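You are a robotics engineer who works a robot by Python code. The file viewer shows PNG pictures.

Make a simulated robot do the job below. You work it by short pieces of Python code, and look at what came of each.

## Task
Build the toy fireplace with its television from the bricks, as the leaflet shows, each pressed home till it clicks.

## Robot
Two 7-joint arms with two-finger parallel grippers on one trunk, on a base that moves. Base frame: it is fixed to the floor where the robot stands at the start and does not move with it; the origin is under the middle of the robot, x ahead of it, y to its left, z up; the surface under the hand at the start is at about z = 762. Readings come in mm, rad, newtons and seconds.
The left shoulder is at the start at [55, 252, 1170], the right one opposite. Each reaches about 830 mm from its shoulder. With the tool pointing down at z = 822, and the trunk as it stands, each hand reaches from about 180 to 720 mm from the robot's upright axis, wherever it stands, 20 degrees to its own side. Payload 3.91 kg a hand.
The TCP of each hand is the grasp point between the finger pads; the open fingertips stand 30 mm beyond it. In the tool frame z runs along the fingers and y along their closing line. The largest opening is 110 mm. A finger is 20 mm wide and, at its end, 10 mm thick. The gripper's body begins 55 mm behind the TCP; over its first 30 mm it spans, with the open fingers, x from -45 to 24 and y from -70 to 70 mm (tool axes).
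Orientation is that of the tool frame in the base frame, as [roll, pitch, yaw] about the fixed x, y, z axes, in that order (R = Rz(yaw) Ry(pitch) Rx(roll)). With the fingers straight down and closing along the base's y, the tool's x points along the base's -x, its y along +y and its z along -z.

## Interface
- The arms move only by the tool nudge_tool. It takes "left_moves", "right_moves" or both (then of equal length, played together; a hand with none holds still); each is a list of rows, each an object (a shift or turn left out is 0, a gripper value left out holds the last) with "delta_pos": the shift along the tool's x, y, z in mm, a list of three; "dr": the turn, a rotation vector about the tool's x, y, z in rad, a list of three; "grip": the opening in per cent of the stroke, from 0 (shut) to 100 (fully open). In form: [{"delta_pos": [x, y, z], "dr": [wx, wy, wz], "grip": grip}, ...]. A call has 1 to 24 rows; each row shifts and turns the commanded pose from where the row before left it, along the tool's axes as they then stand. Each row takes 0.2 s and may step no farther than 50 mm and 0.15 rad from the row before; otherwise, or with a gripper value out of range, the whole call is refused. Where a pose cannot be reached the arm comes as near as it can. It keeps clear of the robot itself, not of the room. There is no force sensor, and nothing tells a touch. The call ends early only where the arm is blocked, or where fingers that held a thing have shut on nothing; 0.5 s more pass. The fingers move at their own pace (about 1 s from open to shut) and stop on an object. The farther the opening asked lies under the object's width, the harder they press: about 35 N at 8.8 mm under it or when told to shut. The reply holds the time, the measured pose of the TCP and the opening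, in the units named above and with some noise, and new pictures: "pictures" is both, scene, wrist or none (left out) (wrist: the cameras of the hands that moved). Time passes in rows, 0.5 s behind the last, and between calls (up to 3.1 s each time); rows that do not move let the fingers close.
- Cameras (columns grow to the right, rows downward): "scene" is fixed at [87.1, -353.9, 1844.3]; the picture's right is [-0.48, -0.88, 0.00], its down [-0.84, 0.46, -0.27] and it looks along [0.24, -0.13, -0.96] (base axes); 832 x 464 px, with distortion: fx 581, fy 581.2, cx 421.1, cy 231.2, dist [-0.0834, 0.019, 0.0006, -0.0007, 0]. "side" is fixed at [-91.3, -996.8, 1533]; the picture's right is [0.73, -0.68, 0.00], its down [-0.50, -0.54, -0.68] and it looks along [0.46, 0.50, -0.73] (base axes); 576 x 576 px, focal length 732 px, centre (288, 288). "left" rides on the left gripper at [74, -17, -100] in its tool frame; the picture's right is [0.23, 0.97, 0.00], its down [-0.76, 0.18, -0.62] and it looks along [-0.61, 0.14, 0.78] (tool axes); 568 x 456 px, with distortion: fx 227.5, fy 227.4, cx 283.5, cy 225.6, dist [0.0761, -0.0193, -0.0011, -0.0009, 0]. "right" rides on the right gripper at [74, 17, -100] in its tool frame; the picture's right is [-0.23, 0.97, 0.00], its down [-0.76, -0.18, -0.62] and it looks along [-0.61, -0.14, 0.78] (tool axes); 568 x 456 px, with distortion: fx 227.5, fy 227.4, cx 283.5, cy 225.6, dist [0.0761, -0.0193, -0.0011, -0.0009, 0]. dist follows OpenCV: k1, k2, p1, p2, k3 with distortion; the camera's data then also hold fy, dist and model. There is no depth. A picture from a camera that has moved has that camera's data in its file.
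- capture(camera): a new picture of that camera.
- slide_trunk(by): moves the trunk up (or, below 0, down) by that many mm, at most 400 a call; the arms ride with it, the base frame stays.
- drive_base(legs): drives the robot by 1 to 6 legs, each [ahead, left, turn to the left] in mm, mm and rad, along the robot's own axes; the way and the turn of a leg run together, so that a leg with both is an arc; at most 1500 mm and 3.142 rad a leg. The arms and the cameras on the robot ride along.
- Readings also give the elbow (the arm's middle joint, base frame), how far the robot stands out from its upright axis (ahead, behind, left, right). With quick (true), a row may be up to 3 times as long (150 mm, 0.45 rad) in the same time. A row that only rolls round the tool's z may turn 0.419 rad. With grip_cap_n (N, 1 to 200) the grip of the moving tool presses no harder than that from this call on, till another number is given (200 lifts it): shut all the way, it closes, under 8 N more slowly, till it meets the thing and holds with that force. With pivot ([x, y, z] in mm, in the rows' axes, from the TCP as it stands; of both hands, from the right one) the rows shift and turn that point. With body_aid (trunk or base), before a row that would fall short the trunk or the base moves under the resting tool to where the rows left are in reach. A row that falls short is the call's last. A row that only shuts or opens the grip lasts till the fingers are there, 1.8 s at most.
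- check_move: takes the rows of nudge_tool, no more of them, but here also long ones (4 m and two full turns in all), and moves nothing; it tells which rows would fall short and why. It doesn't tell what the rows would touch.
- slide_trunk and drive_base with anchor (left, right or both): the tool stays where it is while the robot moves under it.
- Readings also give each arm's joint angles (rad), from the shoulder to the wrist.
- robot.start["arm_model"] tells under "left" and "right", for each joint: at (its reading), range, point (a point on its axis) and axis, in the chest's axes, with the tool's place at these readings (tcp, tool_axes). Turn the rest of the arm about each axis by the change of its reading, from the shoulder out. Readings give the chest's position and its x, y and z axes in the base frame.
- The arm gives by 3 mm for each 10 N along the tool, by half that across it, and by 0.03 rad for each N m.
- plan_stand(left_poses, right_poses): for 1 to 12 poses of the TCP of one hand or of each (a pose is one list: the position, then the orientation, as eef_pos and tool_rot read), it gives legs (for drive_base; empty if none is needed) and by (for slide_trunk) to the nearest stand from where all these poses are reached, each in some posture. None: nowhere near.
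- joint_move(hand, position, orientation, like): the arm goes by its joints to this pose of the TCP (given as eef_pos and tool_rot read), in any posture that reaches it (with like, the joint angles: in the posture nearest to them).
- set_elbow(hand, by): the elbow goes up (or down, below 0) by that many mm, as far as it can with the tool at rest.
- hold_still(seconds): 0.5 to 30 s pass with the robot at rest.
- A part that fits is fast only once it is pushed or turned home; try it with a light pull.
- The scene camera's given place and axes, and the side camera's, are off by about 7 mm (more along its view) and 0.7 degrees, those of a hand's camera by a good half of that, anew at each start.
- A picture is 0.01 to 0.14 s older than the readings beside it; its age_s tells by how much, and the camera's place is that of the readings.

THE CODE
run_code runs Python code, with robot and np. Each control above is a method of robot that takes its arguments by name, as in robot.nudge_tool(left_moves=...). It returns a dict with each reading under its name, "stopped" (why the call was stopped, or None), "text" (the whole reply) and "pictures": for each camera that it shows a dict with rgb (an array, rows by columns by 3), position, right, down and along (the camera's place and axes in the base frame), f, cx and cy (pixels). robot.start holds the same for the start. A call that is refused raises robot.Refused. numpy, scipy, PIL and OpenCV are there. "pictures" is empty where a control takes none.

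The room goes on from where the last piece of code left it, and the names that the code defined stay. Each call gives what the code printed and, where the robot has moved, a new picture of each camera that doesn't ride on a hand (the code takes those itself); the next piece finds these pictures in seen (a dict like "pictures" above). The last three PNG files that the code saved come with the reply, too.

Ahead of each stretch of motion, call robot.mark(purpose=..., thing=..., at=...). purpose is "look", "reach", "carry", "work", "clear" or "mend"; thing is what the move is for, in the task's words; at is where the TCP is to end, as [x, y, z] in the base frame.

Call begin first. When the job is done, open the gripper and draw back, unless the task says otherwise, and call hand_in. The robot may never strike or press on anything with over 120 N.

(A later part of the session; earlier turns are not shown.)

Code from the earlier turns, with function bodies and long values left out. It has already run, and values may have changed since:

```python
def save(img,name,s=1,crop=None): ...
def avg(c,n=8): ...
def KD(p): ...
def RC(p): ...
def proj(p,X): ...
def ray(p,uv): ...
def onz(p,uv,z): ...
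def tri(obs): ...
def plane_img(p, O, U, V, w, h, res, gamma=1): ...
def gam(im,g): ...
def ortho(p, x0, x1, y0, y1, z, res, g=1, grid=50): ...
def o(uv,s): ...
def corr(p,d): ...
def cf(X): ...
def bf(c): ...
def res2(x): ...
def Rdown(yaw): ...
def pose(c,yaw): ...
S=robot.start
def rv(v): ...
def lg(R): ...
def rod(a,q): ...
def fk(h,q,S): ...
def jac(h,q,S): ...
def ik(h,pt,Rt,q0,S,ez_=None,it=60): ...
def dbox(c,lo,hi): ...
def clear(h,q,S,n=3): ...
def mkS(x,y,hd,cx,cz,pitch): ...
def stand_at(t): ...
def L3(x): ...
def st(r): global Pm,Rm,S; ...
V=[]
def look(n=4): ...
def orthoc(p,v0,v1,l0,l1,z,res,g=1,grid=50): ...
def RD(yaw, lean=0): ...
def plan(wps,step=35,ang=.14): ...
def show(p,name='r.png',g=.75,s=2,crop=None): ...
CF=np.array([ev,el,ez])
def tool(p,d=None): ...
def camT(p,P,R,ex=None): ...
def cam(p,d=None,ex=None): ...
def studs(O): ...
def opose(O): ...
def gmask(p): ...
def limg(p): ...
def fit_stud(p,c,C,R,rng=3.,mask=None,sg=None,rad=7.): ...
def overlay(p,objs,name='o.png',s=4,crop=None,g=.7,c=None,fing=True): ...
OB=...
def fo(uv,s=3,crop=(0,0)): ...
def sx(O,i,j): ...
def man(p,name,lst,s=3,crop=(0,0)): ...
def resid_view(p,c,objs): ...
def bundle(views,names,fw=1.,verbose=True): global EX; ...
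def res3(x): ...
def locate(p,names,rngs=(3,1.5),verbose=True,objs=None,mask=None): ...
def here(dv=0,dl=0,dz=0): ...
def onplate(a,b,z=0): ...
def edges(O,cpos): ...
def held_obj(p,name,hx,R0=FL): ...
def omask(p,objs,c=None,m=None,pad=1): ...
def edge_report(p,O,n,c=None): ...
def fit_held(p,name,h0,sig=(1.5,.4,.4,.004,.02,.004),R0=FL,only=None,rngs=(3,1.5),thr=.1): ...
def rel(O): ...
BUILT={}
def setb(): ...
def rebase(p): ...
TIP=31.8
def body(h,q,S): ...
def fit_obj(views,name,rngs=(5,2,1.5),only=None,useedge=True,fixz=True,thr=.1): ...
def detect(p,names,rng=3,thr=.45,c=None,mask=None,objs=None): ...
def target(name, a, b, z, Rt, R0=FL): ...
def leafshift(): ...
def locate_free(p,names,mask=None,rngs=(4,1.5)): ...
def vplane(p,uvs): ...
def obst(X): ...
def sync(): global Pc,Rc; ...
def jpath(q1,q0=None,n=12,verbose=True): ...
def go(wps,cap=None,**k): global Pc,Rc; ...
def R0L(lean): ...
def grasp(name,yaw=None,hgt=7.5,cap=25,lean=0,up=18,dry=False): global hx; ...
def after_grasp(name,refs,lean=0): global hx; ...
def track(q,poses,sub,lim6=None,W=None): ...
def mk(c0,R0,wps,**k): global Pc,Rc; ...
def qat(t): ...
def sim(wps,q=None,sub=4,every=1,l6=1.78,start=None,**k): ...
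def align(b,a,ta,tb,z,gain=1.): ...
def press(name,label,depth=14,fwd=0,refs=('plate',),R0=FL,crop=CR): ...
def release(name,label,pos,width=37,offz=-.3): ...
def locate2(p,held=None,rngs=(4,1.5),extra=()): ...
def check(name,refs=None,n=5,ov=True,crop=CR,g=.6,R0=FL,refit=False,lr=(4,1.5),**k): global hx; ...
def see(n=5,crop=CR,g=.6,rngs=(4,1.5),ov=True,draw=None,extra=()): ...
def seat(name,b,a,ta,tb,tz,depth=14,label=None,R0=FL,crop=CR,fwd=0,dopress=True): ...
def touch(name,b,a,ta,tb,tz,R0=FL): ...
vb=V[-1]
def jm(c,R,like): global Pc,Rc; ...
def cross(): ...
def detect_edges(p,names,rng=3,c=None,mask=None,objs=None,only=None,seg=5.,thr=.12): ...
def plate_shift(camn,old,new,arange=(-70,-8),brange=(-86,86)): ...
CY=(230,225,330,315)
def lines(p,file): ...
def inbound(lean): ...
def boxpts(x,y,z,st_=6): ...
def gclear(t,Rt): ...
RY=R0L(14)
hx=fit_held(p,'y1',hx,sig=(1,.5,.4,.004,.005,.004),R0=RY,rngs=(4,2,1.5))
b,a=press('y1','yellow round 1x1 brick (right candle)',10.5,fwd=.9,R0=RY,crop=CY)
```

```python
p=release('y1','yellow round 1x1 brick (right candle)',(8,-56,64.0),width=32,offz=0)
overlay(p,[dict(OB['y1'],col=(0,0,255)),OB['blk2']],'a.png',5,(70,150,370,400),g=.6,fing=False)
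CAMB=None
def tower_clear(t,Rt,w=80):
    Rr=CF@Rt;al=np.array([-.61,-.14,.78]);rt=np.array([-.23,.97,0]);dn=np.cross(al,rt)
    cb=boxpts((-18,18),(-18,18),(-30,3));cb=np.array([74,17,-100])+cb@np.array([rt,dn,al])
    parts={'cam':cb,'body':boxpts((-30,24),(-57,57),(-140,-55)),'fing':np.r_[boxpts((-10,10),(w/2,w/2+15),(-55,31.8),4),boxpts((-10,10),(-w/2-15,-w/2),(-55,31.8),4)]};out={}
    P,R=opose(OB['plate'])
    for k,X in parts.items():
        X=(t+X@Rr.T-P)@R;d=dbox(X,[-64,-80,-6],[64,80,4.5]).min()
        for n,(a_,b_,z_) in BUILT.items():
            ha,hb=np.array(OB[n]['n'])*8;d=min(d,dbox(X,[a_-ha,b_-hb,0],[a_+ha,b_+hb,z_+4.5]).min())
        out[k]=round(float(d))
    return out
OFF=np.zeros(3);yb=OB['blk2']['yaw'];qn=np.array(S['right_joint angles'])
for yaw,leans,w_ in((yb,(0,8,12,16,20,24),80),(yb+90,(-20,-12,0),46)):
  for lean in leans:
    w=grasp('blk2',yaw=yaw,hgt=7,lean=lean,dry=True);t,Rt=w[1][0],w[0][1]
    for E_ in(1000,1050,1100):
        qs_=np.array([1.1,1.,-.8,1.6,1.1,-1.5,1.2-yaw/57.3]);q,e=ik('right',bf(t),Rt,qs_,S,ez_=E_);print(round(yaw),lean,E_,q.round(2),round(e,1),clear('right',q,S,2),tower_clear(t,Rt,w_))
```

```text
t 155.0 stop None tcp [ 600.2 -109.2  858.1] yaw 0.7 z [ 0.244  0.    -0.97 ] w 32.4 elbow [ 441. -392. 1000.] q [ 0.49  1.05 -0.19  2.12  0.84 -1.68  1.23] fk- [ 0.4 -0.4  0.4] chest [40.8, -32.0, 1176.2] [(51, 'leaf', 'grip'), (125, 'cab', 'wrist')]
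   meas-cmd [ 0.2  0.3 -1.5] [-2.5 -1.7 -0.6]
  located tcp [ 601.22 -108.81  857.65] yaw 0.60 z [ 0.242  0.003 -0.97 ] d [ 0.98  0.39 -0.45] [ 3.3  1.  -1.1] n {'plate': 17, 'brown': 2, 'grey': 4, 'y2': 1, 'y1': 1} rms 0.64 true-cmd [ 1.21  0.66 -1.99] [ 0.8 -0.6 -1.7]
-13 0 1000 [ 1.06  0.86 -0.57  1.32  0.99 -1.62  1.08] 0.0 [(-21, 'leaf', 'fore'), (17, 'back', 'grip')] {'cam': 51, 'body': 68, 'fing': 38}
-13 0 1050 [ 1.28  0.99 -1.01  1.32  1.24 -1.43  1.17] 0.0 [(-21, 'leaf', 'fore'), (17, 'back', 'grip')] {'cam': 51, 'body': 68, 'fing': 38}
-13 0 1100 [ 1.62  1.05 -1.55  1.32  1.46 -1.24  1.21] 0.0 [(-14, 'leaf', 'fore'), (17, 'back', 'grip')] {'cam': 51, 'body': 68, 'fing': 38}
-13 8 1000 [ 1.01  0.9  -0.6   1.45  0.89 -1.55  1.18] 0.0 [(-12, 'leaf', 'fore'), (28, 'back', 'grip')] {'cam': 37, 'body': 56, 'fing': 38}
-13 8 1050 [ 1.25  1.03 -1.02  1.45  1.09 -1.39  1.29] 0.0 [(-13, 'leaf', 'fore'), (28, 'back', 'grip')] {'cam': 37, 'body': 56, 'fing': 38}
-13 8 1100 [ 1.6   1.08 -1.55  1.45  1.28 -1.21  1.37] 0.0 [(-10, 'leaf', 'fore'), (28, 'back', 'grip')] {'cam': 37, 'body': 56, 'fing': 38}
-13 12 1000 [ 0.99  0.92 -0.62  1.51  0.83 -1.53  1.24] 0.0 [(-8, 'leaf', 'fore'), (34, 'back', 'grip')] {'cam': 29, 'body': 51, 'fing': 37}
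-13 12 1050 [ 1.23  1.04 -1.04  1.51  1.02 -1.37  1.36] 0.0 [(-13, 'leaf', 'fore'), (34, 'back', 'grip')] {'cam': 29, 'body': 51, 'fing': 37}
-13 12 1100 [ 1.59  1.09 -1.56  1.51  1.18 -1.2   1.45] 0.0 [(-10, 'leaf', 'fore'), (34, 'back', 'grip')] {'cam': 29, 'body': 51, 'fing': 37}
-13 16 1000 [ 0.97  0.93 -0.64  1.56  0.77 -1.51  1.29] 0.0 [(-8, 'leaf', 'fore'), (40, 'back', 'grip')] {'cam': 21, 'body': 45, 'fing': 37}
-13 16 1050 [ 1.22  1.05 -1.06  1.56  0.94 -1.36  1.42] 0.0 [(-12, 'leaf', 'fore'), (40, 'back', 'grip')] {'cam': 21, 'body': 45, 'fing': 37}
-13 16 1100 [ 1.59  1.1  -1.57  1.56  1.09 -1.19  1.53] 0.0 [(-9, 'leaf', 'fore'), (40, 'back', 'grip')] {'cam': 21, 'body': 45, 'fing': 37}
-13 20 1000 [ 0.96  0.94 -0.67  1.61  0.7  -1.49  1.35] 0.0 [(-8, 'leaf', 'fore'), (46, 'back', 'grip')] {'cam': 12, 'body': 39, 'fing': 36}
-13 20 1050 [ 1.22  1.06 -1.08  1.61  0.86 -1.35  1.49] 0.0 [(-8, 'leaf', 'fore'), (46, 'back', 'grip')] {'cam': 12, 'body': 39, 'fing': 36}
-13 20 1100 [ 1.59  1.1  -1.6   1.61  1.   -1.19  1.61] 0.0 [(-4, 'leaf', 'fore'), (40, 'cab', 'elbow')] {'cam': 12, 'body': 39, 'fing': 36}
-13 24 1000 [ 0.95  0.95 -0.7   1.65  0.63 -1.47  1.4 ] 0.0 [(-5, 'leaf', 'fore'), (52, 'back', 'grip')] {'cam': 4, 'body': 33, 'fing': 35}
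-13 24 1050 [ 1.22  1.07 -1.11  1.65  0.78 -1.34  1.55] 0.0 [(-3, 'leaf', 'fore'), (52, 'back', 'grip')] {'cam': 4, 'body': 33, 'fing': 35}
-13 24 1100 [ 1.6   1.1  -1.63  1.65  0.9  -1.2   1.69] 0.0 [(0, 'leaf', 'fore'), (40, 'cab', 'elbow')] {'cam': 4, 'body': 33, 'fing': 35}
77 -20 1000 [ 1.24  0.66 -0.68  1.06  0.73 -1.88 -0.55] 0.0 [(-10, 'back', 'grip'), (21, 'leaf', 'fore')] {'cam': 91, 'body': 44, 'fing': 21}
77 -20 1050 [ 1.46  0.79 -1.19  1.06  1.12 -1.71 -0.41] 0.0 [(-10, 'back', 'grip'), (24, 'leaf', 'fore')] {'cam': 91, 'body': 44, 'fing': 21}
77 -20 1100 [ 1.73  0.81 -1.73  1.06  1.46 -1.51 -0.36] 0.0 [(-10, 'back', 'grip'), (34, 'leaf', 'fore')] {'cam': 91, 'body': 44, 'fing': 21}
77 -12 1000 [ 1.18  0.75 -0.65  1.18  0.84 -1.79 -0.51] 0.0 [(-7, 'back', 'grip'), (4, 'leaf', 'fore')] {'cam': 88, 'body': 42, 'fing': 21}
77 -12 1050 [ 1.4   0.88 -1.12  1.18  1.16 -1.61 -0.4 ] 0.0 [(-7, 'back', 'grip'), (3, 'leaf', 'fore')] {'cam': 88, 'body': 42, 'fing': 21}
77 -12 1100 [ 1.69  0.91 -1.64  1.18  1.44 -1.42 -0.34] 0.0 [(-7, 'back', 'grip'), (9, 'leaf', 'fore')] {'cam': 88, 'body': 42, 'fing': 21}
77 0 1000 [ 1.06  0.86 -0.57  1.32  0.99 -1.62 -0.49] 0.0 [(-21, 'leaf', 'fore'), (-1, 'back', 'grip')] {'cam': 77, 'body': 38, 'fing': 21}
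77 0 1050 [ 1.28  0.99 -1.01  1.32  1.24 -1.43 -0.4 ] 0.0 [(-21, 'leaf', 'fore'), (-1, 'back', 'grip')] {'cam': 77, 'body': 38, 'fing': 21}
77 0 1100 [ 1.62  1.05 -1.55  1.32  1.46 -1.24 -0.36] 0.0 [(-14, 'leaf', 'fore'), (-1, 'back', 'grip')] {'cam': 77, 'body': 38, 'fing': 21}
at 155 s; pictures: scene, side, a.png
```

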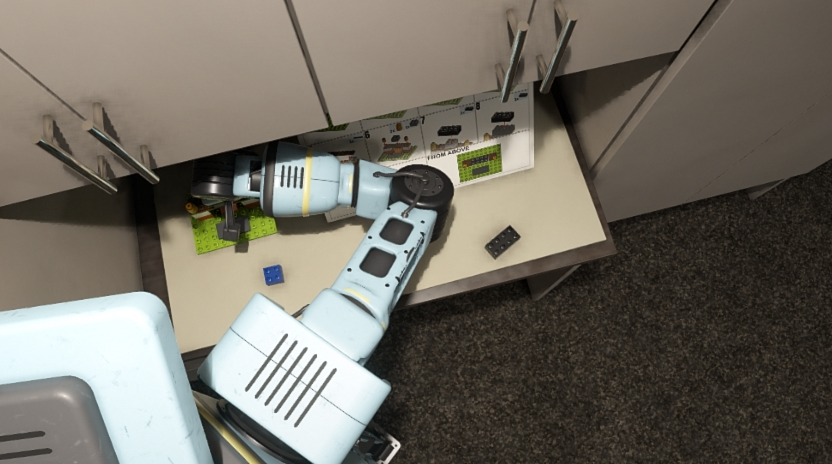

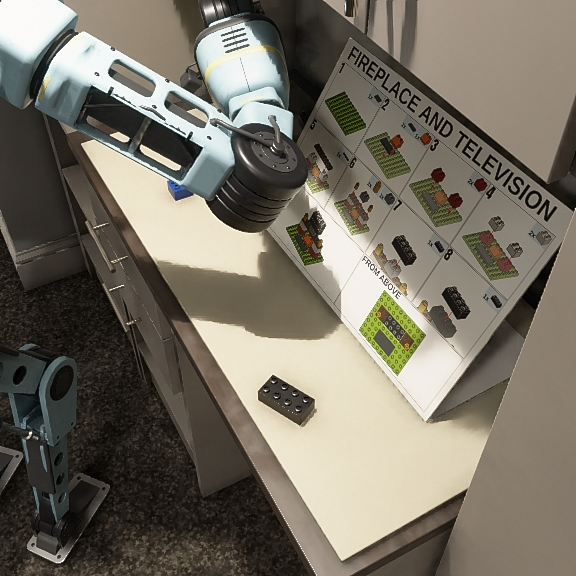

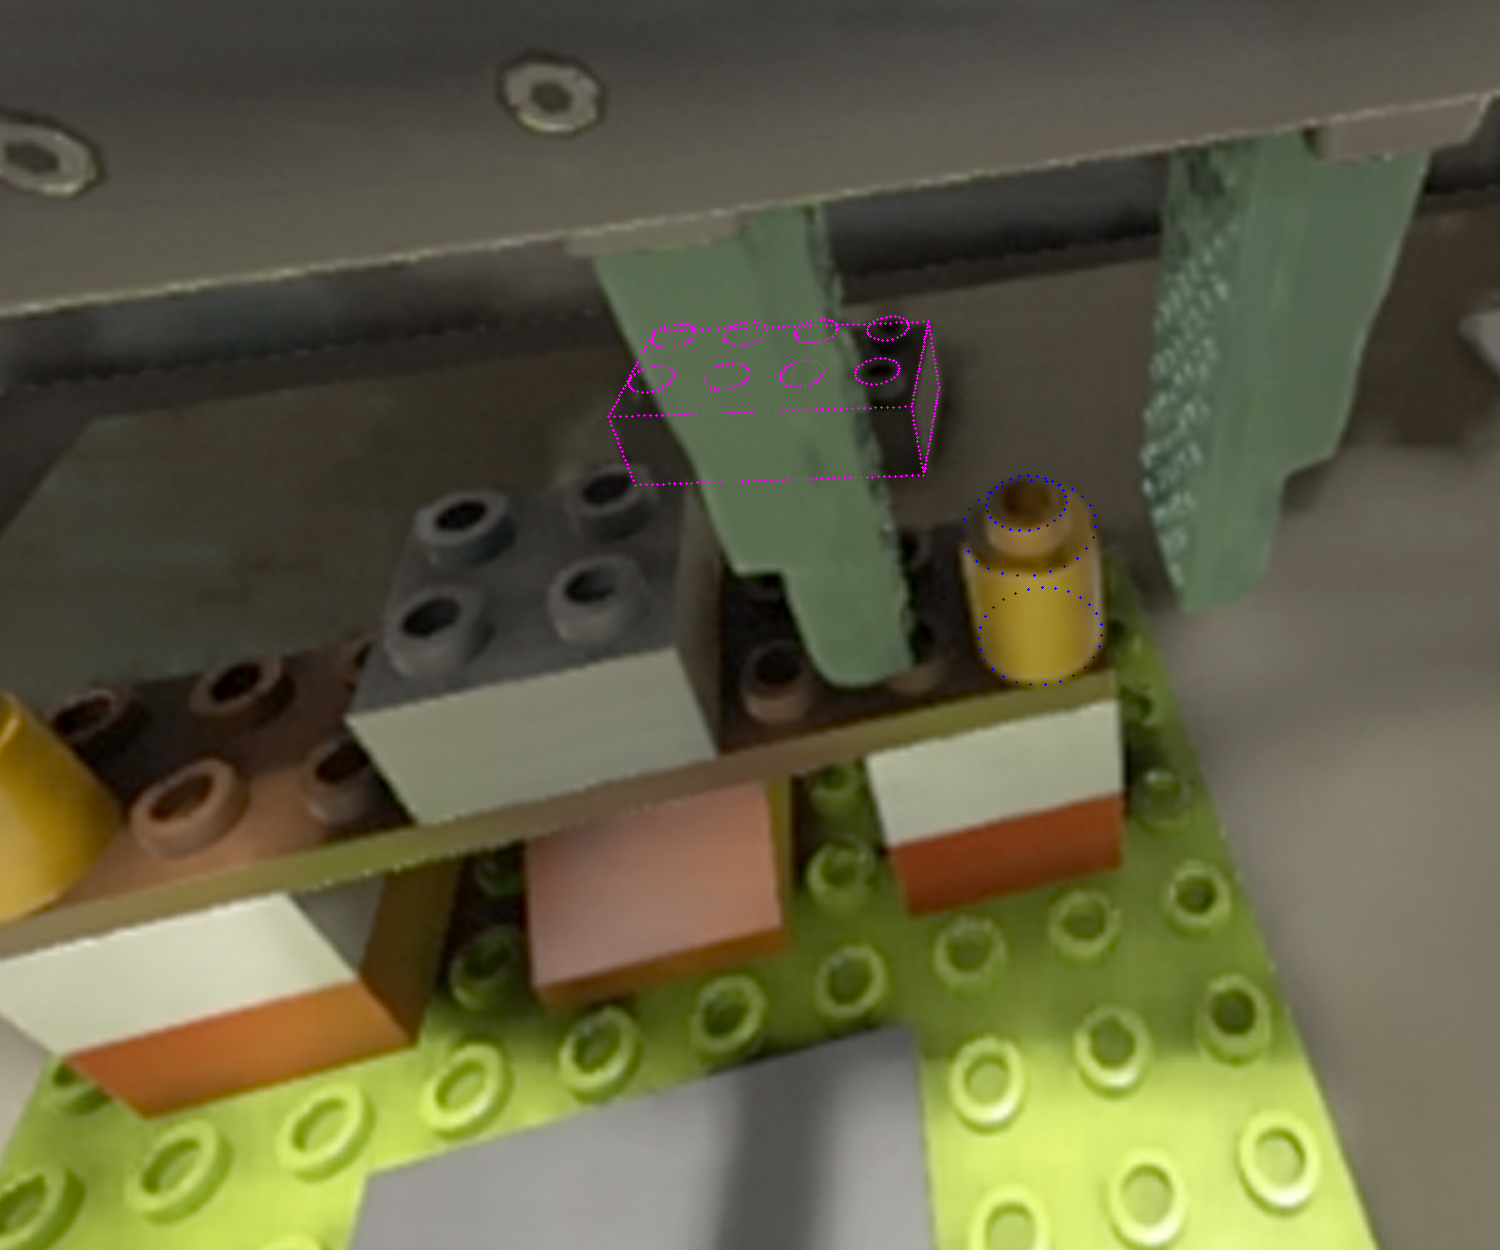

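```python
_obst0=globals().get('_obst0',obst)
def dleaf(c):
    tri=np.array([[525,765],[525,775],[676,1038],[800,765]],float);X=c[...,[0,2]];d=np.full(X.shape[:-1],1e9);ins=np.ones(X.shape[:-1],bool)
    for a_,b_ in zip(tri,np.roll(tri,-1,0)):
        e=b_-a_;u=np.clip((X-a_)@e/(e@e),0,1);d=np.minimum(d,np.linalg.norm(X-a_-u[...,None]*e,axis=-1));ins&=((X-a_)@[-e[1],e[0]])<=0
    d=np.where(ins,0,d);return np.hypot(d,np.maximum(0,np.maximum(c[...,1]+231,-653-c[...,1])))
def obst(X):
    D=_obst0(X);D['leaf']=dleaf(cf(X));return D
for lean in (8,12,16,20):
    w=grasp('blk2',yaw=yb,hgt=7,lean=lean,dry=True);t,Rt=w[1][0],w[0][1]
    for E_ in(910,930,950,975,1000,1050):
        qs_=np.array([.8,.8,-.3,1.6,.7,-1.5,1.2]);q,e=ik('right',bf(t),Rt,qs_,S,ez_=E_);print(lean,E_,q.round(2),round(e,1),cf(fk('right',q,S)[2][3]).round(),clear('right',q,S,2))
for lean in (12,16):
    w=grasp('blk2',yaw=yb,hgt=7,lean=lean,dry=True);t,Rt=w[1][0],w[0][1]
    sim([(here(-4,0,26),None),([650,-80,886],RD(-7,lean)),(t+[-20,4,45],Rt),(t,None)])
```

```text
8 910 [ 0.86  0.44  0.09  1.45  0.28 -1.84  0.75] 0.0 [ 436. -211.  910.] [(28, 'back', 'grip'), (40, 'leaf', 'fore')]
8 930 [ 0.86  0.59 -0.1   1.45  0.49 -1.78  0.91] 0.0 [ 454. -247.  930.] [(20, 'leaf', 'fore'), (28, 'back', 'grip')]
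8 950 [ 0.88  0.7  -0.24  1.45  0.63 -1.72  1.01] 0.0 [ 468. -269.  950.] [(8, 'leaf', 'fore'), (28, 'back', 'grip')]
8 975 [ 0.93  0.81 -0.42  1.45  0.77 -1.64  1.11] 0.0 [ 483. -288.  975.] [(0, 'leaf', 'fore'), (28, 'back', 'grip')]
8 1000 [ 1.01  0.9  -0.6   1.45  0.89 -1.55  1.18] 0.0 [ 496. -300. 1000.] [(-3, 'leaf', 'fore'), (28, 'back', 'grip')]
8 1050 [ 1.25  1.03 -1.02  1.45  1.09 -1.39  1.29] 0.0 [ 517. -310. 1050.] [(-3, 'leaf', 'fore'), (28, 'back', 'grip')]
12 910 [ 0.82  0.49  0.02  1.51  0.31 -1.79  0.83] 0.0 [ 434. -229.  910.] [(34, 'back', 'grip'), (35, 'leaf', 'fore')]
12 930 [ 0.83  0.62 -0.14  1.51  0.47 -1.74  0.97] 0.0 [ 451. -259.  930.] [(20, 'leaf', 'fore'), (34, 'back', 'grip')]
12 950 [ 0.85  0.72 -0.28  1.51  0.6  -1.68  1.06] 0.0 [ 465. -279.  950.] [(10, 'leaf', 'fore'), (34, 'back', 'grip')]
12 975 [ 0.91  0.83 -0.44  1.51  0.73 -1.61  1.16] 0.0 [ 480. -295.  975.] [(3, 'leaf', 'fore'), (34, 'back', 'grip')]
12 1000 [ 0.99  0.92 -0.62  1.51  0.83 -1.53  1.24] 0.0 [ 493. -306. 1000.] [(0, 'leaf', 'fore'), (34, 'back', 'grip')]
12 1050 [ 1.23  1.04 -1.04  1.51  1.02 -1.37  1.36] 0.0 [ 515. -315. 1050.] [(1, 'leaf', 'fore'), (34, 'back', 'grip')]
16 910 [ 0.78  0.53 -0.04  1.56  0.31 -1.75  0.9 ] 0.0 [ 432. -244.  910.] [(34, 'leaf', 'fore'), (40, 'back', 'grip')]
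16 930 [ 0.8   0.65 -0.18  1.56  0.45 -1.7   1.02] 0.0 [ 448. -269.  930.] [(21, 'leaf', 'fore'), (40, 'back', 'grip')]
16 950 [ 0.83  0.74 -0.31  1.56  0.56 -1.65  1.11] 0.0 [ 462. -287.  950.] [(13, 'leaf', 'fore'), (40, 'back', 'grip')]
16 975 [ 0.89  0.84 -0.47  1.56  0.67 -1.58  1.21] 0.0 [ 478. -302.  975.] [(7, 'leaf', 'fore'), (40, 'back', 'grip')]
16 1000 [ 0.97  0.93 -0.64  1.56  0.77 -1.51  1.29] 0.0 [ 491. -311. 1000.] [(5, 'leaf', 'fore'), (40, 'back', 'grip')]
16 1050 [ 1.22  1.05 -1.06  1.56  0.94 -1.36  1.42] 0.0 [ 514. -319. 1050.] [(6, 'leaf', 'fore'), (40, 'back', 'grip')]
20 910 [ 0.75  0.55 -0.09  1.61  0.29 -1.7   0.95] 0.0 [ 429. -255.  910.] [(34, 'leaf', 'fore'), (46, 'back', 'grip')]
20 930 [ 0.77  0.67 -0.22  1.61  0.41 -1.66  1.07] 0.0 [ 446. -278.  930.] [(23, 'leaf', 'fore'), (46, 'back', 'grip')]
20 950 [ 0.81  0.76 -0.34  1.61  0.51 -1.61  1.16] 0.0 [ 460. -294.  950.] [(16, 'leaf', 'fore'), (46, 'back', 'grip')]
20 975 [ 0.87  0.86 -0.5   1.61  0.61 -1.55  1.26] 0.0 [ 475. -307.  975.] [(11, 'leaf', 'fore'), (46, 'back', 'grip')]
20 1000 [ 0.96  0.94 -0.67  1.61  0.7  -1.49  1.35] 0.0 [ 489. -316. 1000.] [(9, 'leaf', 'fore'), (46, 'back', 'grip')]
20 1050 [ 1.22  1.06 -1.08  1.61  0.86 -1.35  1.49] 0.0 [ 513. -321. 1050.] [(10, 'leaf', 'fore'), (46, 'back', 'grip')]
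[ 596. -109.  886.] el [ 446. -394. 1009.] [ 0.51  1.07 -0.15  2.17  0.89 -1.74  1.25] 0.0 [(51, 'leaf', 'grip'), (97, 'cab', 'wrist')]
[623. -95. 886.] el [ 460. -368. 1000.] [ 0.67  1.02 -0.24  2.04  0.88 -1.78  1.25] 0.0 [(55, 'leaf', 'fore'), (97, 'cab', 'wrist')]
[650. -80. 886.] el [ 478. -345. 1004.] [ 0.82  0.99 -0.36  1.91  0.89 -1.78  1.27] 0.0 [(39, 'leaf', 'fore'), (96, 'cab', 'wrist')]
[673. -72. 869.] el [ 481. -327.  996.] [ 0.87  0.94 -0.4   1.79  0.84 -1.75  1.26] 0.0 [(27, 'leaf', 'fore'), (80, 'back', 'grip')]
[696. -63. 852.] el [ 486. -306.  989.] [ 0.93  0.88 -0.44  1.66  0.79 -1.72  1.24] 0.0 [(18, 'leaf', 'fore'), (54, 'back', 'grip')]
[706. -65. 829.] el [ 484. -303.  983.] [ 0.92  0.86 -0.45  1.59  0.76 -1.66  1.21] 0.0 [(10, 'leaf', 'fore'), (44, 'back', 'grip')]
[716. -67. 807.] el [ 482. -297.  978.] [ 0.92  0.84 -0.47  1.51  0.74 -1.6   1.17] 0.0 [(3, 'leaf', 'fore'), (34, 'back', 'grip')]
rows 7 max elbow 1009 [(3, ('leaf', 'fore')), (34, ('back', 'grip')), (51, ('leaf', 'grip')), (96, ('cab', 'wrist'))]
[ 596. -109.  886.] el [ 446. -394. 1009.] [ 0.51  1.07 -0.15  2.17  0.89 -1.74  1.25] 0.0 [(51, 'leaf', 'grip'), (97, 'cab', 'wrist')]
[623. -95. 886.] el [ 458. -369.  997.] [ 0.65  1.01 -0.24  2.07  0.84 -1.78  1.26] 0.0 [(58, 'leaf', 'fore'), (98, 'cab', 'wrist')]
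[650. -80. 886.] el [ 472. -346.  997.] [ 0.78  0.98 -0.33  1.96  0.8  -1.78  1.28] 0.0 [(45, 'leaf', 'fore'), (99, 'cab', 'wrist')]
[672. -72. 869.] el [ 476. -328.  988.] [ 0.83  0.92 -0.38  1.84  0.75 -1.75  1.27] 0.0 [(33, 'leaf', 'fore'), (86, 'back', 'grip')]
[695. -63. 851.] el [ 480. -308.  981.] [ 0.89  0.87 -0.41  1.71  0.7  -1.72  1.26] 0.0 [(23, 'leaf', 'fore'), (60, 'back', 'grip')]
[705. -65. 829.] el [ 477. -305.  976.] [ 0.88  0.85 -0.43  1.64  0.68 -1.65  1.23] 0.0 [(15, 'leaf', 'fore'), (50, 'back', 'grip')]
[715. -67. 806.] el [ 476. -300.  971.] [ 0.88  0.83 -0.44  1.56  0.66 -1.59  1.2 ] 0.0 [(8, 'leaf', 'fore'), (40, 'back', 'grip')]
rows 7 max elbow 1009 [(8, ('leaf', 'fore')), (40, ('back', 'grip')), (51, ('leaf', 'grip')), (97, ('cab', 'wrist'))]
at 155 s; pictures: none, as the robot has not moved
```

```python
lean=15
w=grasp('blk2',yaw=yb,hgt=8.5,lean=lean,dry=True);t,Rt=w[1][0],w[0][1];print(t)
wa=[(here(-3,0,18),None),(here(6,0,32),None),([662,-80,888],RD(-7,lean),82)]
q0=sim(wa)
HB=t+[-9,2,22]
qb,e=ik('right',bf(HB),Rt,np.array([.8,.6,-.1,1.6,.4,-1.7,1.]),S,ez_=925);print(qb.round(2),e,jpath(qb,q0,n=6))
for s_ in np.linspace(0,1,7):
    P_,R_=fk('right',q0+(qb-q0)*s_,S)[:2];print(tower_clear(cf(P_),R_,82))
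q2=sim([(t+[-2,.5,7],None),(t,None)],q=qb,start=(HB,Rt));print(tower_clear(t,Rt,82))
Rp=RD(.7,lean);tp=onplate(16,0,64+8.5)-TIP*(CF@Rp)[:,2]+[0,0,9];print(tp)
q3=sim([(t+[-6,1,20],None),(t+[-30,5,70],RD(-9,lean)),(tp+[36,-3,14],RD(-3,lean)),(tp+[8,0,10],Rp),(tp,None),(tp+[0,0,-9],None)],q=q2,start=(t,Rt))
```

```text
[714.788 -67.169 807.973]
[ 597. -109.  878.] el [ 445. -394. 1007.] [ 0.5   1.07 -0.16  2.16  0.88 -1.72  1.24] 0.0 [(51, 'leaf', 'grip'), (105, 'cab', 'wrist')]
[ 606. -109.  892.] el [ 450. -391. 1011.] [ 0.55  1.08 -0.16  2.14  0.91 -1.75  1.23] 0.0 [(51, 'leaf', 'grip'), (91, 'cab', 'wrist')]
[634. -95. 890.] el [ 462. -365. 1000.] [ 0.68  1.01 -0.24  2.02  0.86 -1.78  1.23] 0.0 [(52, 'leaf', 'fore'), (94, 'cab', 'wrist')]
[662. -80. 888.] el [ 476. -341.  998.] [ 0.82  0.97 -0.34  1.9   0.82 -1.78  1.24] 0.0 [(38, 'leaf', 'fore'), (96, 'cab', 'wrist')]
rows 4 max elbow 1011 [(38, ('leaf', 'fore')), (51, ('leaf', 'grip')), (91, ('cab', 'wrist')), (98, ('back', 'grip'))]
0.0 [662. -80. 888.] el [ 476. -341.  998.] [ 0.26 -0.03 -0.97] [(38, 'leaf', 'fore'), (96, 'cab', 'wrist')]
0.17 [674. -75. 883.] el [ 473. -328.  985.] [ 0.27 -0.02 -0.96] [(34, 'leaf', 'fore'), (86, 'back', 'grip')]
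0.33 [684. -71. 875.] el [ 469. -315.  971.] [ 0.28 -0.02 -0.96] [(31, 'leaf', 'fore'), (75, 'back', 'grip')]
0.5 [693. -69. 867.] el [ 464. -302.  959.] [ 0.28 -0.03 -0.96] [(28, 'leaf', 'fore'), (66, 'back', 'grip')]
0.67 [699. -67. 856.] el [ 459. -288.  947.] [ 0.28 -0.03 -0.96] [(27, 'leaf', 'fore'), (58, 'back', 'grip')]
0.83 [704. -66. 844.] el [ 453. -274.  935.] [ 0.27 -0.04 -0.96] [(28, 'leaf', 'fore'), (52, 'back', 'grip')]
1.0 [706. -65. 830.] el [ 446. -260.  925.] [ 0.25 -0.06 -0.97] [(31, 'leaf', 'fore'), (48, 'back', 'grip')]
[ 0.8   0.61 -0.11  1.63  0.42 -1.8   0.98] 1.1890675363089395e-06 (830, [(27, ('leaf', 'fore')), (48, ('back', 'grip')), (96, ('cab', 'wrist'))])
{'cam': 111, 'body': 91, 'fing': 39}
{'cam': 102, 'body': 86, 'fing': 45}
{'cam': 92, 'body': 80, 'fing': 50}
{'cam': 82, 'body': 73, 'fing': 54}
{'cam': 71, 'body': 66, 'fing': 50}
{'cam': 59, 'body': 58, 'fing': 42}
{'cam': 47, 'body': 50, 'fing': 35}
[713. -67. 815.] el [ 447. -263.  927.] [ 0.8   0.62 -0.14  1.57  0.44 -1.74  0.99] 0.0 [(24, 'leaf', 'fore'), (41, 'back', 'grip')]
[715. -67. 808.] el [ 447. -263.  926.] [ 0.8   0.62 -0.14  1.55  0.43 -1.72  0.99] 0.0 [(23, 'leaf', 'fore'), (39, 'back', 'grip')]
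rows 2 max elbow 927 [(23, ('leaf', 'fore')), (39, ('back', 'grip')), (124, ('lwall', 'grip')), (161, ('cab', 'upper'))]
{'cam': 25, 'body': 47, 'fing': 37}
[604.562 -52.146 887.373]
[709. -66. 828.] el [ 450. -265.  930.] [ 0.81  0.63 -0.14  1.61  0.45 -1.78  1.  ] 0.0 [(27, 'leaf', 'fore'), (45, 'back', 'grip')]
[697. -64. 853.] el [ 469. -294.  960.] [ 0.84  0.78 -0.28  1.7   0.62 -1.78  1.13] 0.0 [(25, 'leaf', 'fore'), (59, 'back', 'grip')]
[685. -62. 878.] el [ 483. -312.  988.] [ 0.9   0.89 -0.38  1.78  0.75 -1.78  1.21] 0.0 [(30, 'leaf', 'fore'), (73, 'back', 'grip')]
[663. -59. 890.] el [ 486. -325. 1001.] [ 0.91  0.95 -0.43  1.87  0.82 -1.78  1.26] 0.0 [(41, 'leaf', 'fore'), (94, 'cab', 'wrist')]
[641. -55. 901.] el [ 489. -335. 1015.] [ 0.92  1.   -0.48  1.97  0.88 -1.78  1.3 ] 0.0 [(54, 'leaf', 'fore'), (83, 'cab', 'wrist')]
[613. -52. 897.] el [ 484. -343. 1013.] [ 0.88  1.02 -0.49  2.06  0.89 -1.78  1.32] 0.0 [(65, 'leaf', 'fore'), (87, 'cab', 'wrist')]
[605. -52. 887.] el [ 481. -346. 1010.] [ 0.85  1.02 -0.49  2.08  0.87 -1.76  1.34] 0.0 [(66, 'leaf', 'fore'), (97, 'cab', 'wrist')]
[605. -52. 878.] el [ 479. -347. 1007.] [ 0.83  1.01 -0.5   2.07  0.85 -1.74  1.34] 0.0 [(64, 'leaf', 'fore'), (106, 'cab', 'wrist')]
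rows 8 max elbow 1015 [(25, ('leaf', 'fore')), (45, ('back', 'grip')), (83, ('cab', 'wrist')), (118, ('lwall', 'grip'))]
at 155 s; pictures: none, as the robot has not moved
```

```python
robot.mark(purpose='reach',thing='black 2x4 brick behind the plate',at=L3(bf(t)))
go(wa);r=jm(HB,Rt,qb);leafshift()
p=see(6,crop=(100,150,480,456),draw=['blk2','grey'],extra=['blk2']);fit_obj([p,vb],'blk2',rngs=(2,1.5))
```

```text
t 156.3 stop None tcp [661.6 -79.3 888. ] yaw -6.9 z [ 0.254 -0.033 -0.967] w 81.5 elbow [ 476. -336.  990.] q [ 0.81  0.94 -0.31  1.9   0.79 -1.81  1.22] fk- [-0.   0.4 -0.1] chest [40.8, -32.3, 1176.3] [(39, 'leaf', 'fore'), (96, 'cab', 'wrist')]
   meas-cmd [-0.4  0.7  0. ] [-2.1  3.1  1.7]
t 157.7 stop None tcp [706.  -65.6 830.2] yaw -12.5 z [ 0.252 -0.057 -0.966] w 81.5 elbow [ 451. -265.  929.] q [ 0.8   0.62 -0.13  1.63  0.44 -1.79  1.  ] fk- [-1.4  1.6 -0.8] chest [40.9, -32.1, 1176.5] [(30, 'leaf', 'fore'), (49, 'back', 'grip')]
   meas-cmd [ 0.2 -0.4  0.2] [-1.3  1.1  4.2]
  leaflet shift [(0, 0, 0.987), (0, 0, 0.997), (0, 0, 0.998)]
  located tcp [705.42 -63.6  829.69] yaw -12.44 z [ 0.251 -0.055 -0.966] d [-0.59  2.01 -0.51] [2.  0.8 1. ] n {'plate': 7, 'brown': 2, 'blk2': 8} rms 0.85 true-cmd [-0.37  1.57 -0.28] [0.7 1.9 5.3]
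  blk2 [721.42 -68.74 787.95] -12.66 rms 0.71 136 [8, 8]
at 158 s; pictures: scene, side, a.png
```

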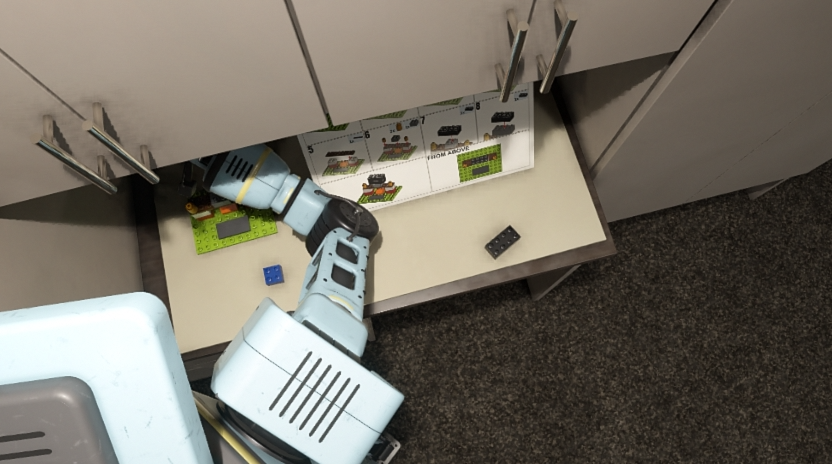

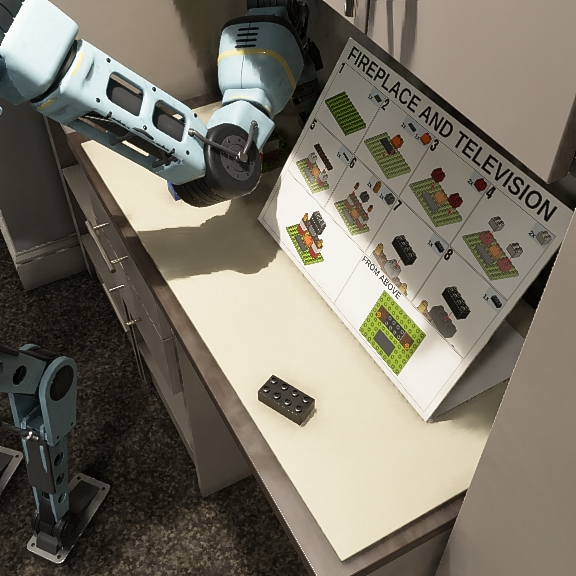

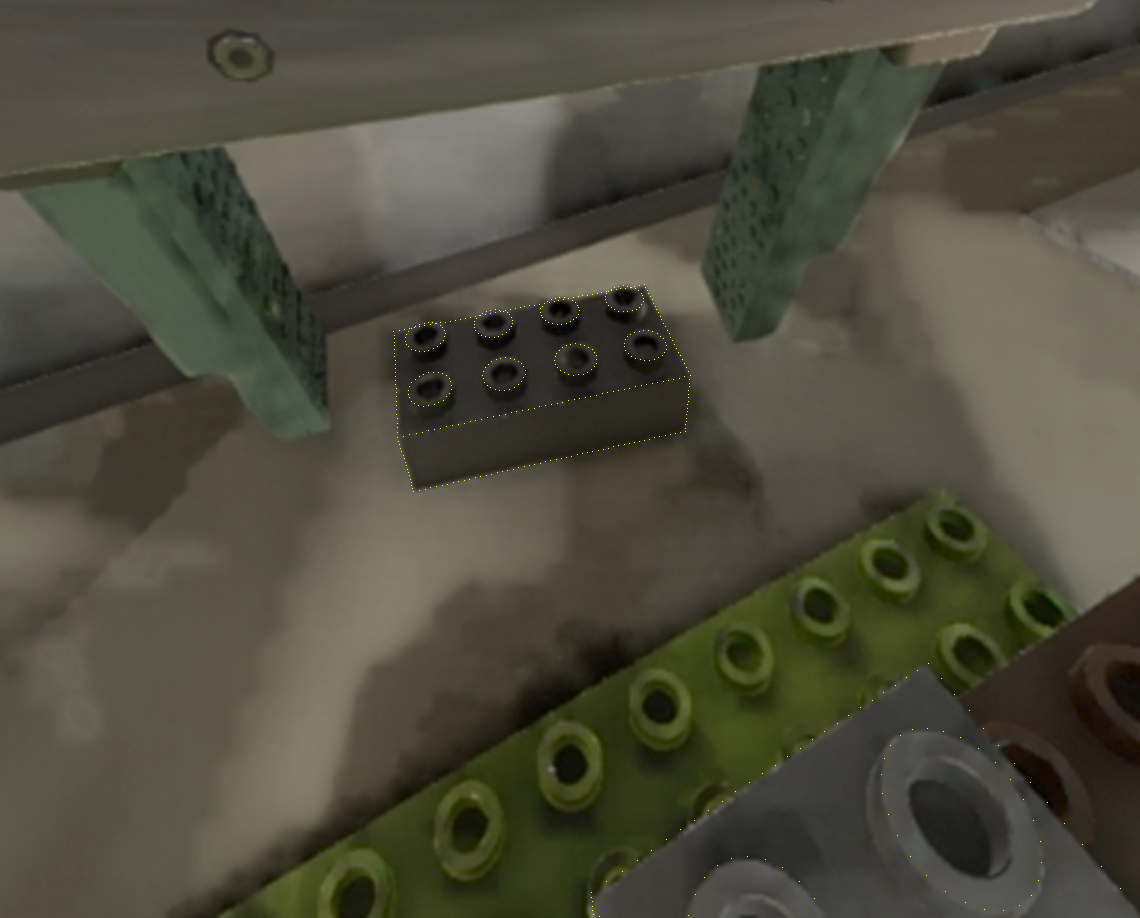

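```python
OFF=np.array([-.3,1.2,-.1])
w=grasp('blk2',yaw=yb-.15,hgt=8.5,lean=15,dry=True);t,Rt=w[1][0],w[0][1]
robot.mark(purpose='reach',thing='black 2x4 brick behind the plate',at=L3(bf(t)))
go([(t+[-3,.6,9],Rt,None,16),(t,None,None,5),(t,None),(t,None,0)],cap=25)
RK=R0L(15);CK=(170,190,400,340)
hx=np.r_[(CF@Rt).T@(OB['blk2']['p']-t-OFF),0,0,0]
p=look(6);locate2(p,lambda p:held_obj(p,'blk2',hx,RK),(5,2,1.5));P,R=tool(p);hx[:3]=R.T@(OB['blk2']['p']-P);print('expect',hx.round(2));hx[1]=.1
hx=fit_held(p,'blk2',hx,sig=(1,.5,.4,.004,.005,.004),R0=RK,rngs=(4,2,1.5));overlay(p,[held_obj(p,'blk2',hx,RK)],'a.png',6,CK);leafshift()
```

```text
t 159.8 stop None tcp [715.1 -70.8 810.1] yaw -12.9 z [ 0.25  -0.056 -0.967] w 62.5 elbow [ 444. -267.  923.] q [ 0.79  0.62 -0.13  1.56  0.43 -1.73  0.98] fk- [-0.8  1.7 -1.1] chest [40.9, -32.1, 1176.5] [(22, 'leaf', 'fore'), (39, 'back', 'grip')]
   meas-cmd [-0.  -2.3  2. ] [ 2.1  2.4 -0.3]
  located tcp [715.05 -70.75 810.1 ] yaw -12.91 z [ 0.25  -0.056 -0.967] d [0. 0. 0.] [0. 0. 0.] n {} rms 0.00 true-cmd [-0.05 -2.33  2.03] [ 2.1  2.4 -0.3]
expect [ 0.1   3.36 22.89  0.    0.    0.  ]
  held [-1.7   0.15 21.75] [ 1.7 -1.5 -2.8] sd [0.12 0.06 0.21] [3.3 3.4 2.4] studs [[-0.3, 0.2], [-0.0, 0.1], [-0.0, 0.1], [0.1, -0.3], [0.3, 1.1], [0.3, 0.4], [0.2, 0.3]]
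  edges {'t1': [-0.1, -0.2, 0.2, 0.1, 0.4, 0.4], 'v1': [-0.1, -0.1], 'b1': [-0.0, 0.2, -0.0, 0.1, -0.0, 0.1, -0.0, 0.2, -0.1, 0.1, 0.1, 0.1], 'v2': [-0.3, 0.0], 't3': [0.9, 0.3, -0.3, 0.0, 0.9, -0.3, -0.5, 0.7, -0.3, -0.4, 0.4, -0.2]}
  leaflet shift [(0, 0, 0.985), (0, 0, 0.997), (0, 0, 0.998)]
at 160 s; pictures: scene, side, a.png
```

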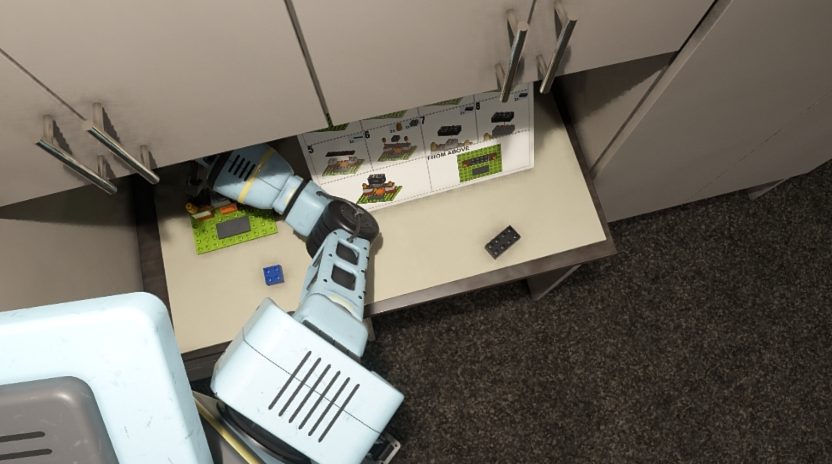

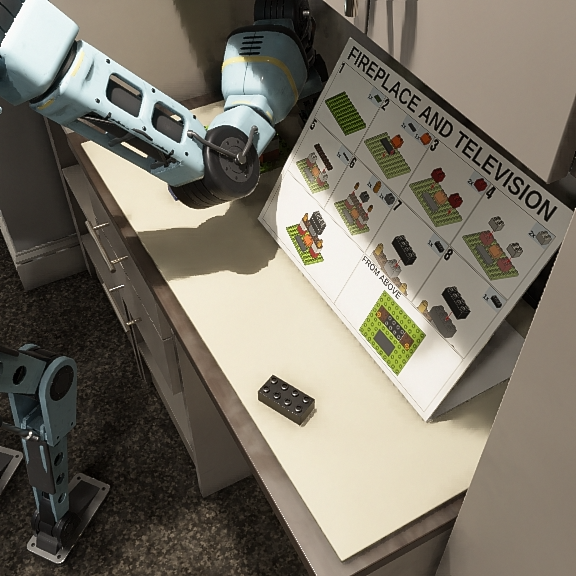

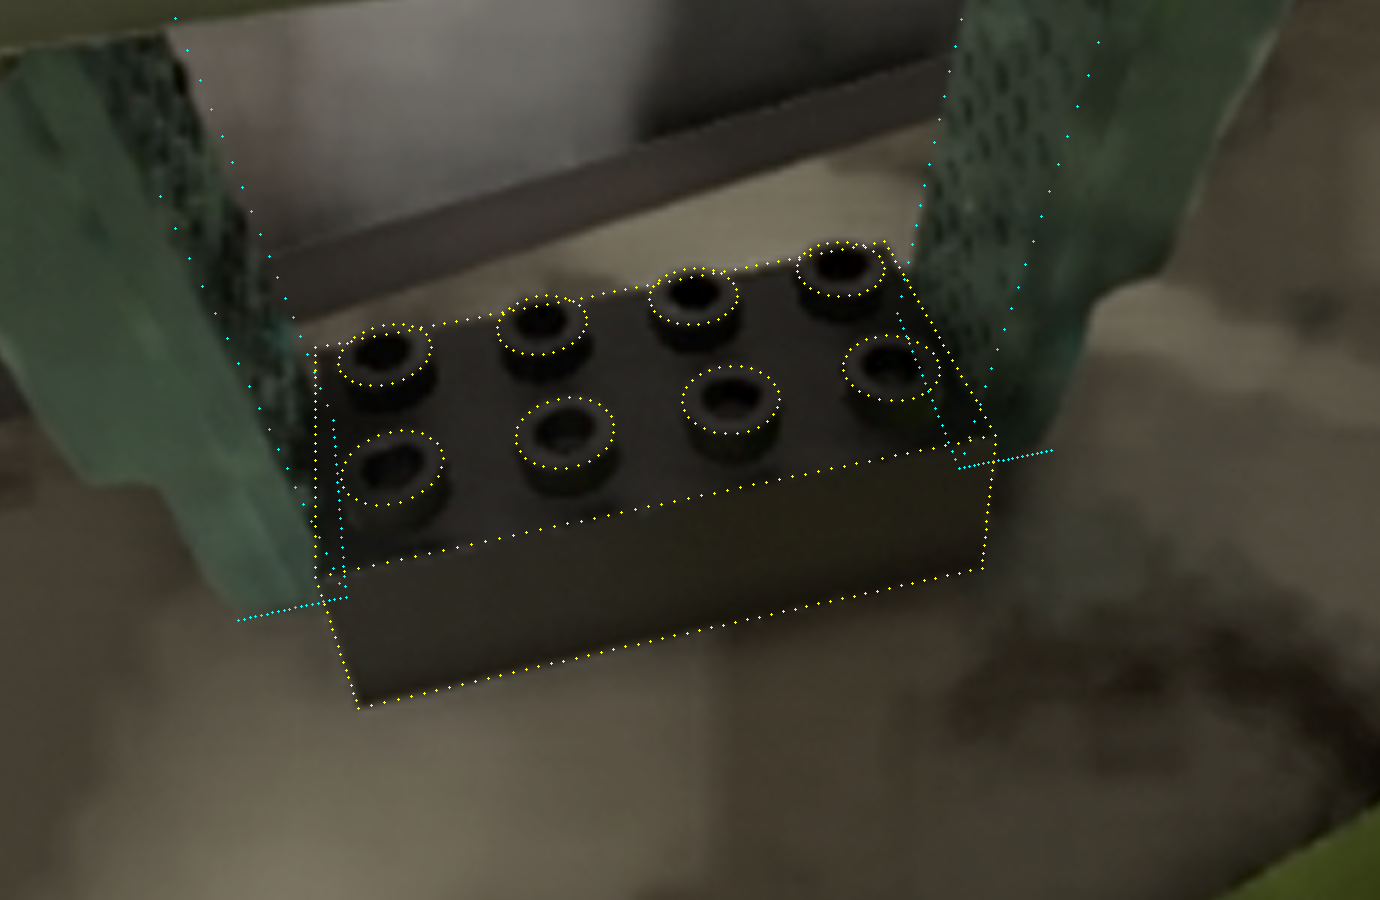

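```python
hx[3:]=0;hx=fit_held(p,'blk2',hx,sig=(1,.5,.8,.004,.005,.004),R0=RK,rngs=(2,1.5))
OFF=np.array([0,-1,1.]);Rp=RD(.7,15);tp=target('blk2',16,0,64+9,Rp,RK);print(tp)
w=[(here(-6,1,20),None),(here(-30,5,72),RD(-9,15)),(tp+[38,-3,13],RD(-3,15)),(tp+[8,0,9],Rp),(tp,None,None,7),(tp,None),(tp,None)]
sim(w,every=0)
robot.mark(purpose='carry',thing='black 2x4 brick (lower half of the television)',at=L3(bf(tp+[0,0,-9])))
go(w,cap=200);b,a=check('blk2',R0=RK,refit=True,lr=(6,2,1.5),crop=(130,180,430,430));leafshift()
```

```text
held [-1.53  0.15 21.39] [ 1.7 -2.5 -2.9] sd [0.12 0.06 0.23] [3.3 3.3 2.4] studs [[-0.1, 0.1], [0.1, -0.0], [-0.0, -0.0], [-0.1, -0.3], [0.3, 1.0], [0.3, 0.4], [0.1, 0.3]]
  edges {'t1': [-0.1, -0.2, 0.2, 0.1, 0.4, 0.3], 'v1': [-0.2, -0.3], 'b1': [0.0, 0.1, 0.0, 0.0, -0.1, 0.0, -0.1, 0.2, -0.2, 0.1, 0.0, 0.1], 'v2': [-0.1, 0.2], 't3': [0.7, 0.2, -0.4, -0.1, 0.9, -0.4, -0.6, 0.5, -0.5, -0.5, 0.3, -0.4]}
[605.738 -51.242 886.62 ]
rows 10 max elbow 1012 [(24, ('leaf', 'fore')), (44, ('back', 'grip')), (84, ('cab', 'wrist')), (117, ('lwall', 'grip'))]
t 161.8 stop None tcp [605.2 -51.7 885.4] yaw 0.8 z [ 0.26   0.005 -0.966] w 62.4 elbow [ 467. -331.  972.] q [ 0.76  0.9  -0.34  2.08  0.78 -1.85  1.25] fk- [-0.4  1.1  1.4] chest [40.9, -32.1, 1176.6] [(66, 'leaf', 'fore'), (97, 'cab', 'wrist')]
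   meas-cmd [-0.5 -0.4 -1.2] [ 1.6 -1.2  2.4]
  located tcp [605.22 -50.81 885.93] yaw 0.69 z [ 0.259  0.006 -0.966] d [-0.02  0.86  0.53] [ 1.7  1.3 -2.6] n {'plate': 19, 'brown': 3, 'y2': 1, 'y1': 1} rms 0.61 true-cmd [-0.51  0.43 -0.69] [ 3.3  0.2 -0.2]
  held [-1.23  0.2  20.99] [ 1.9  0.2 -3.8] sd [0.09 0.06 0.15] [1.9 2.4 2. ] studs [[-0.3, -0.0], [-0.2, 0.4], [0.1, 0.3], [0.4, 0.1], [0.4, 1.0], [-0.4, 1.2], [0.1, 1.4], [-0.0, 0.4]]
  edges {'t1': [-0.0, 0.1, 0.1, 0.0, 0.0, 0.0, -0.1, -0.1, -0.1, -0.2], 'v1': [0.4, 0.4], 'b1': [0.3, 0.5, 0.3, 0.2, 0.3, 0.3, 0.2, 0.2, 0.2, 0.3, 0.3, 0.3], 'v2': [0.0, -0.3], 't3': [0.6, 0.2, -0.3, -0.1, 1.2, -0.2, -0.3, 0.9, -0.0, -0.6, -0.0, -0.3]}
  bottom centre on plate [15.06  1.6  71.61] rot deg [0.03 0.02 0.15]
  leaflet shift [(0, 0, 0.996), (0, 0, 0.997), (0, 0, 0.998)]
at 162 s; pictures: scene, side, a.png
```

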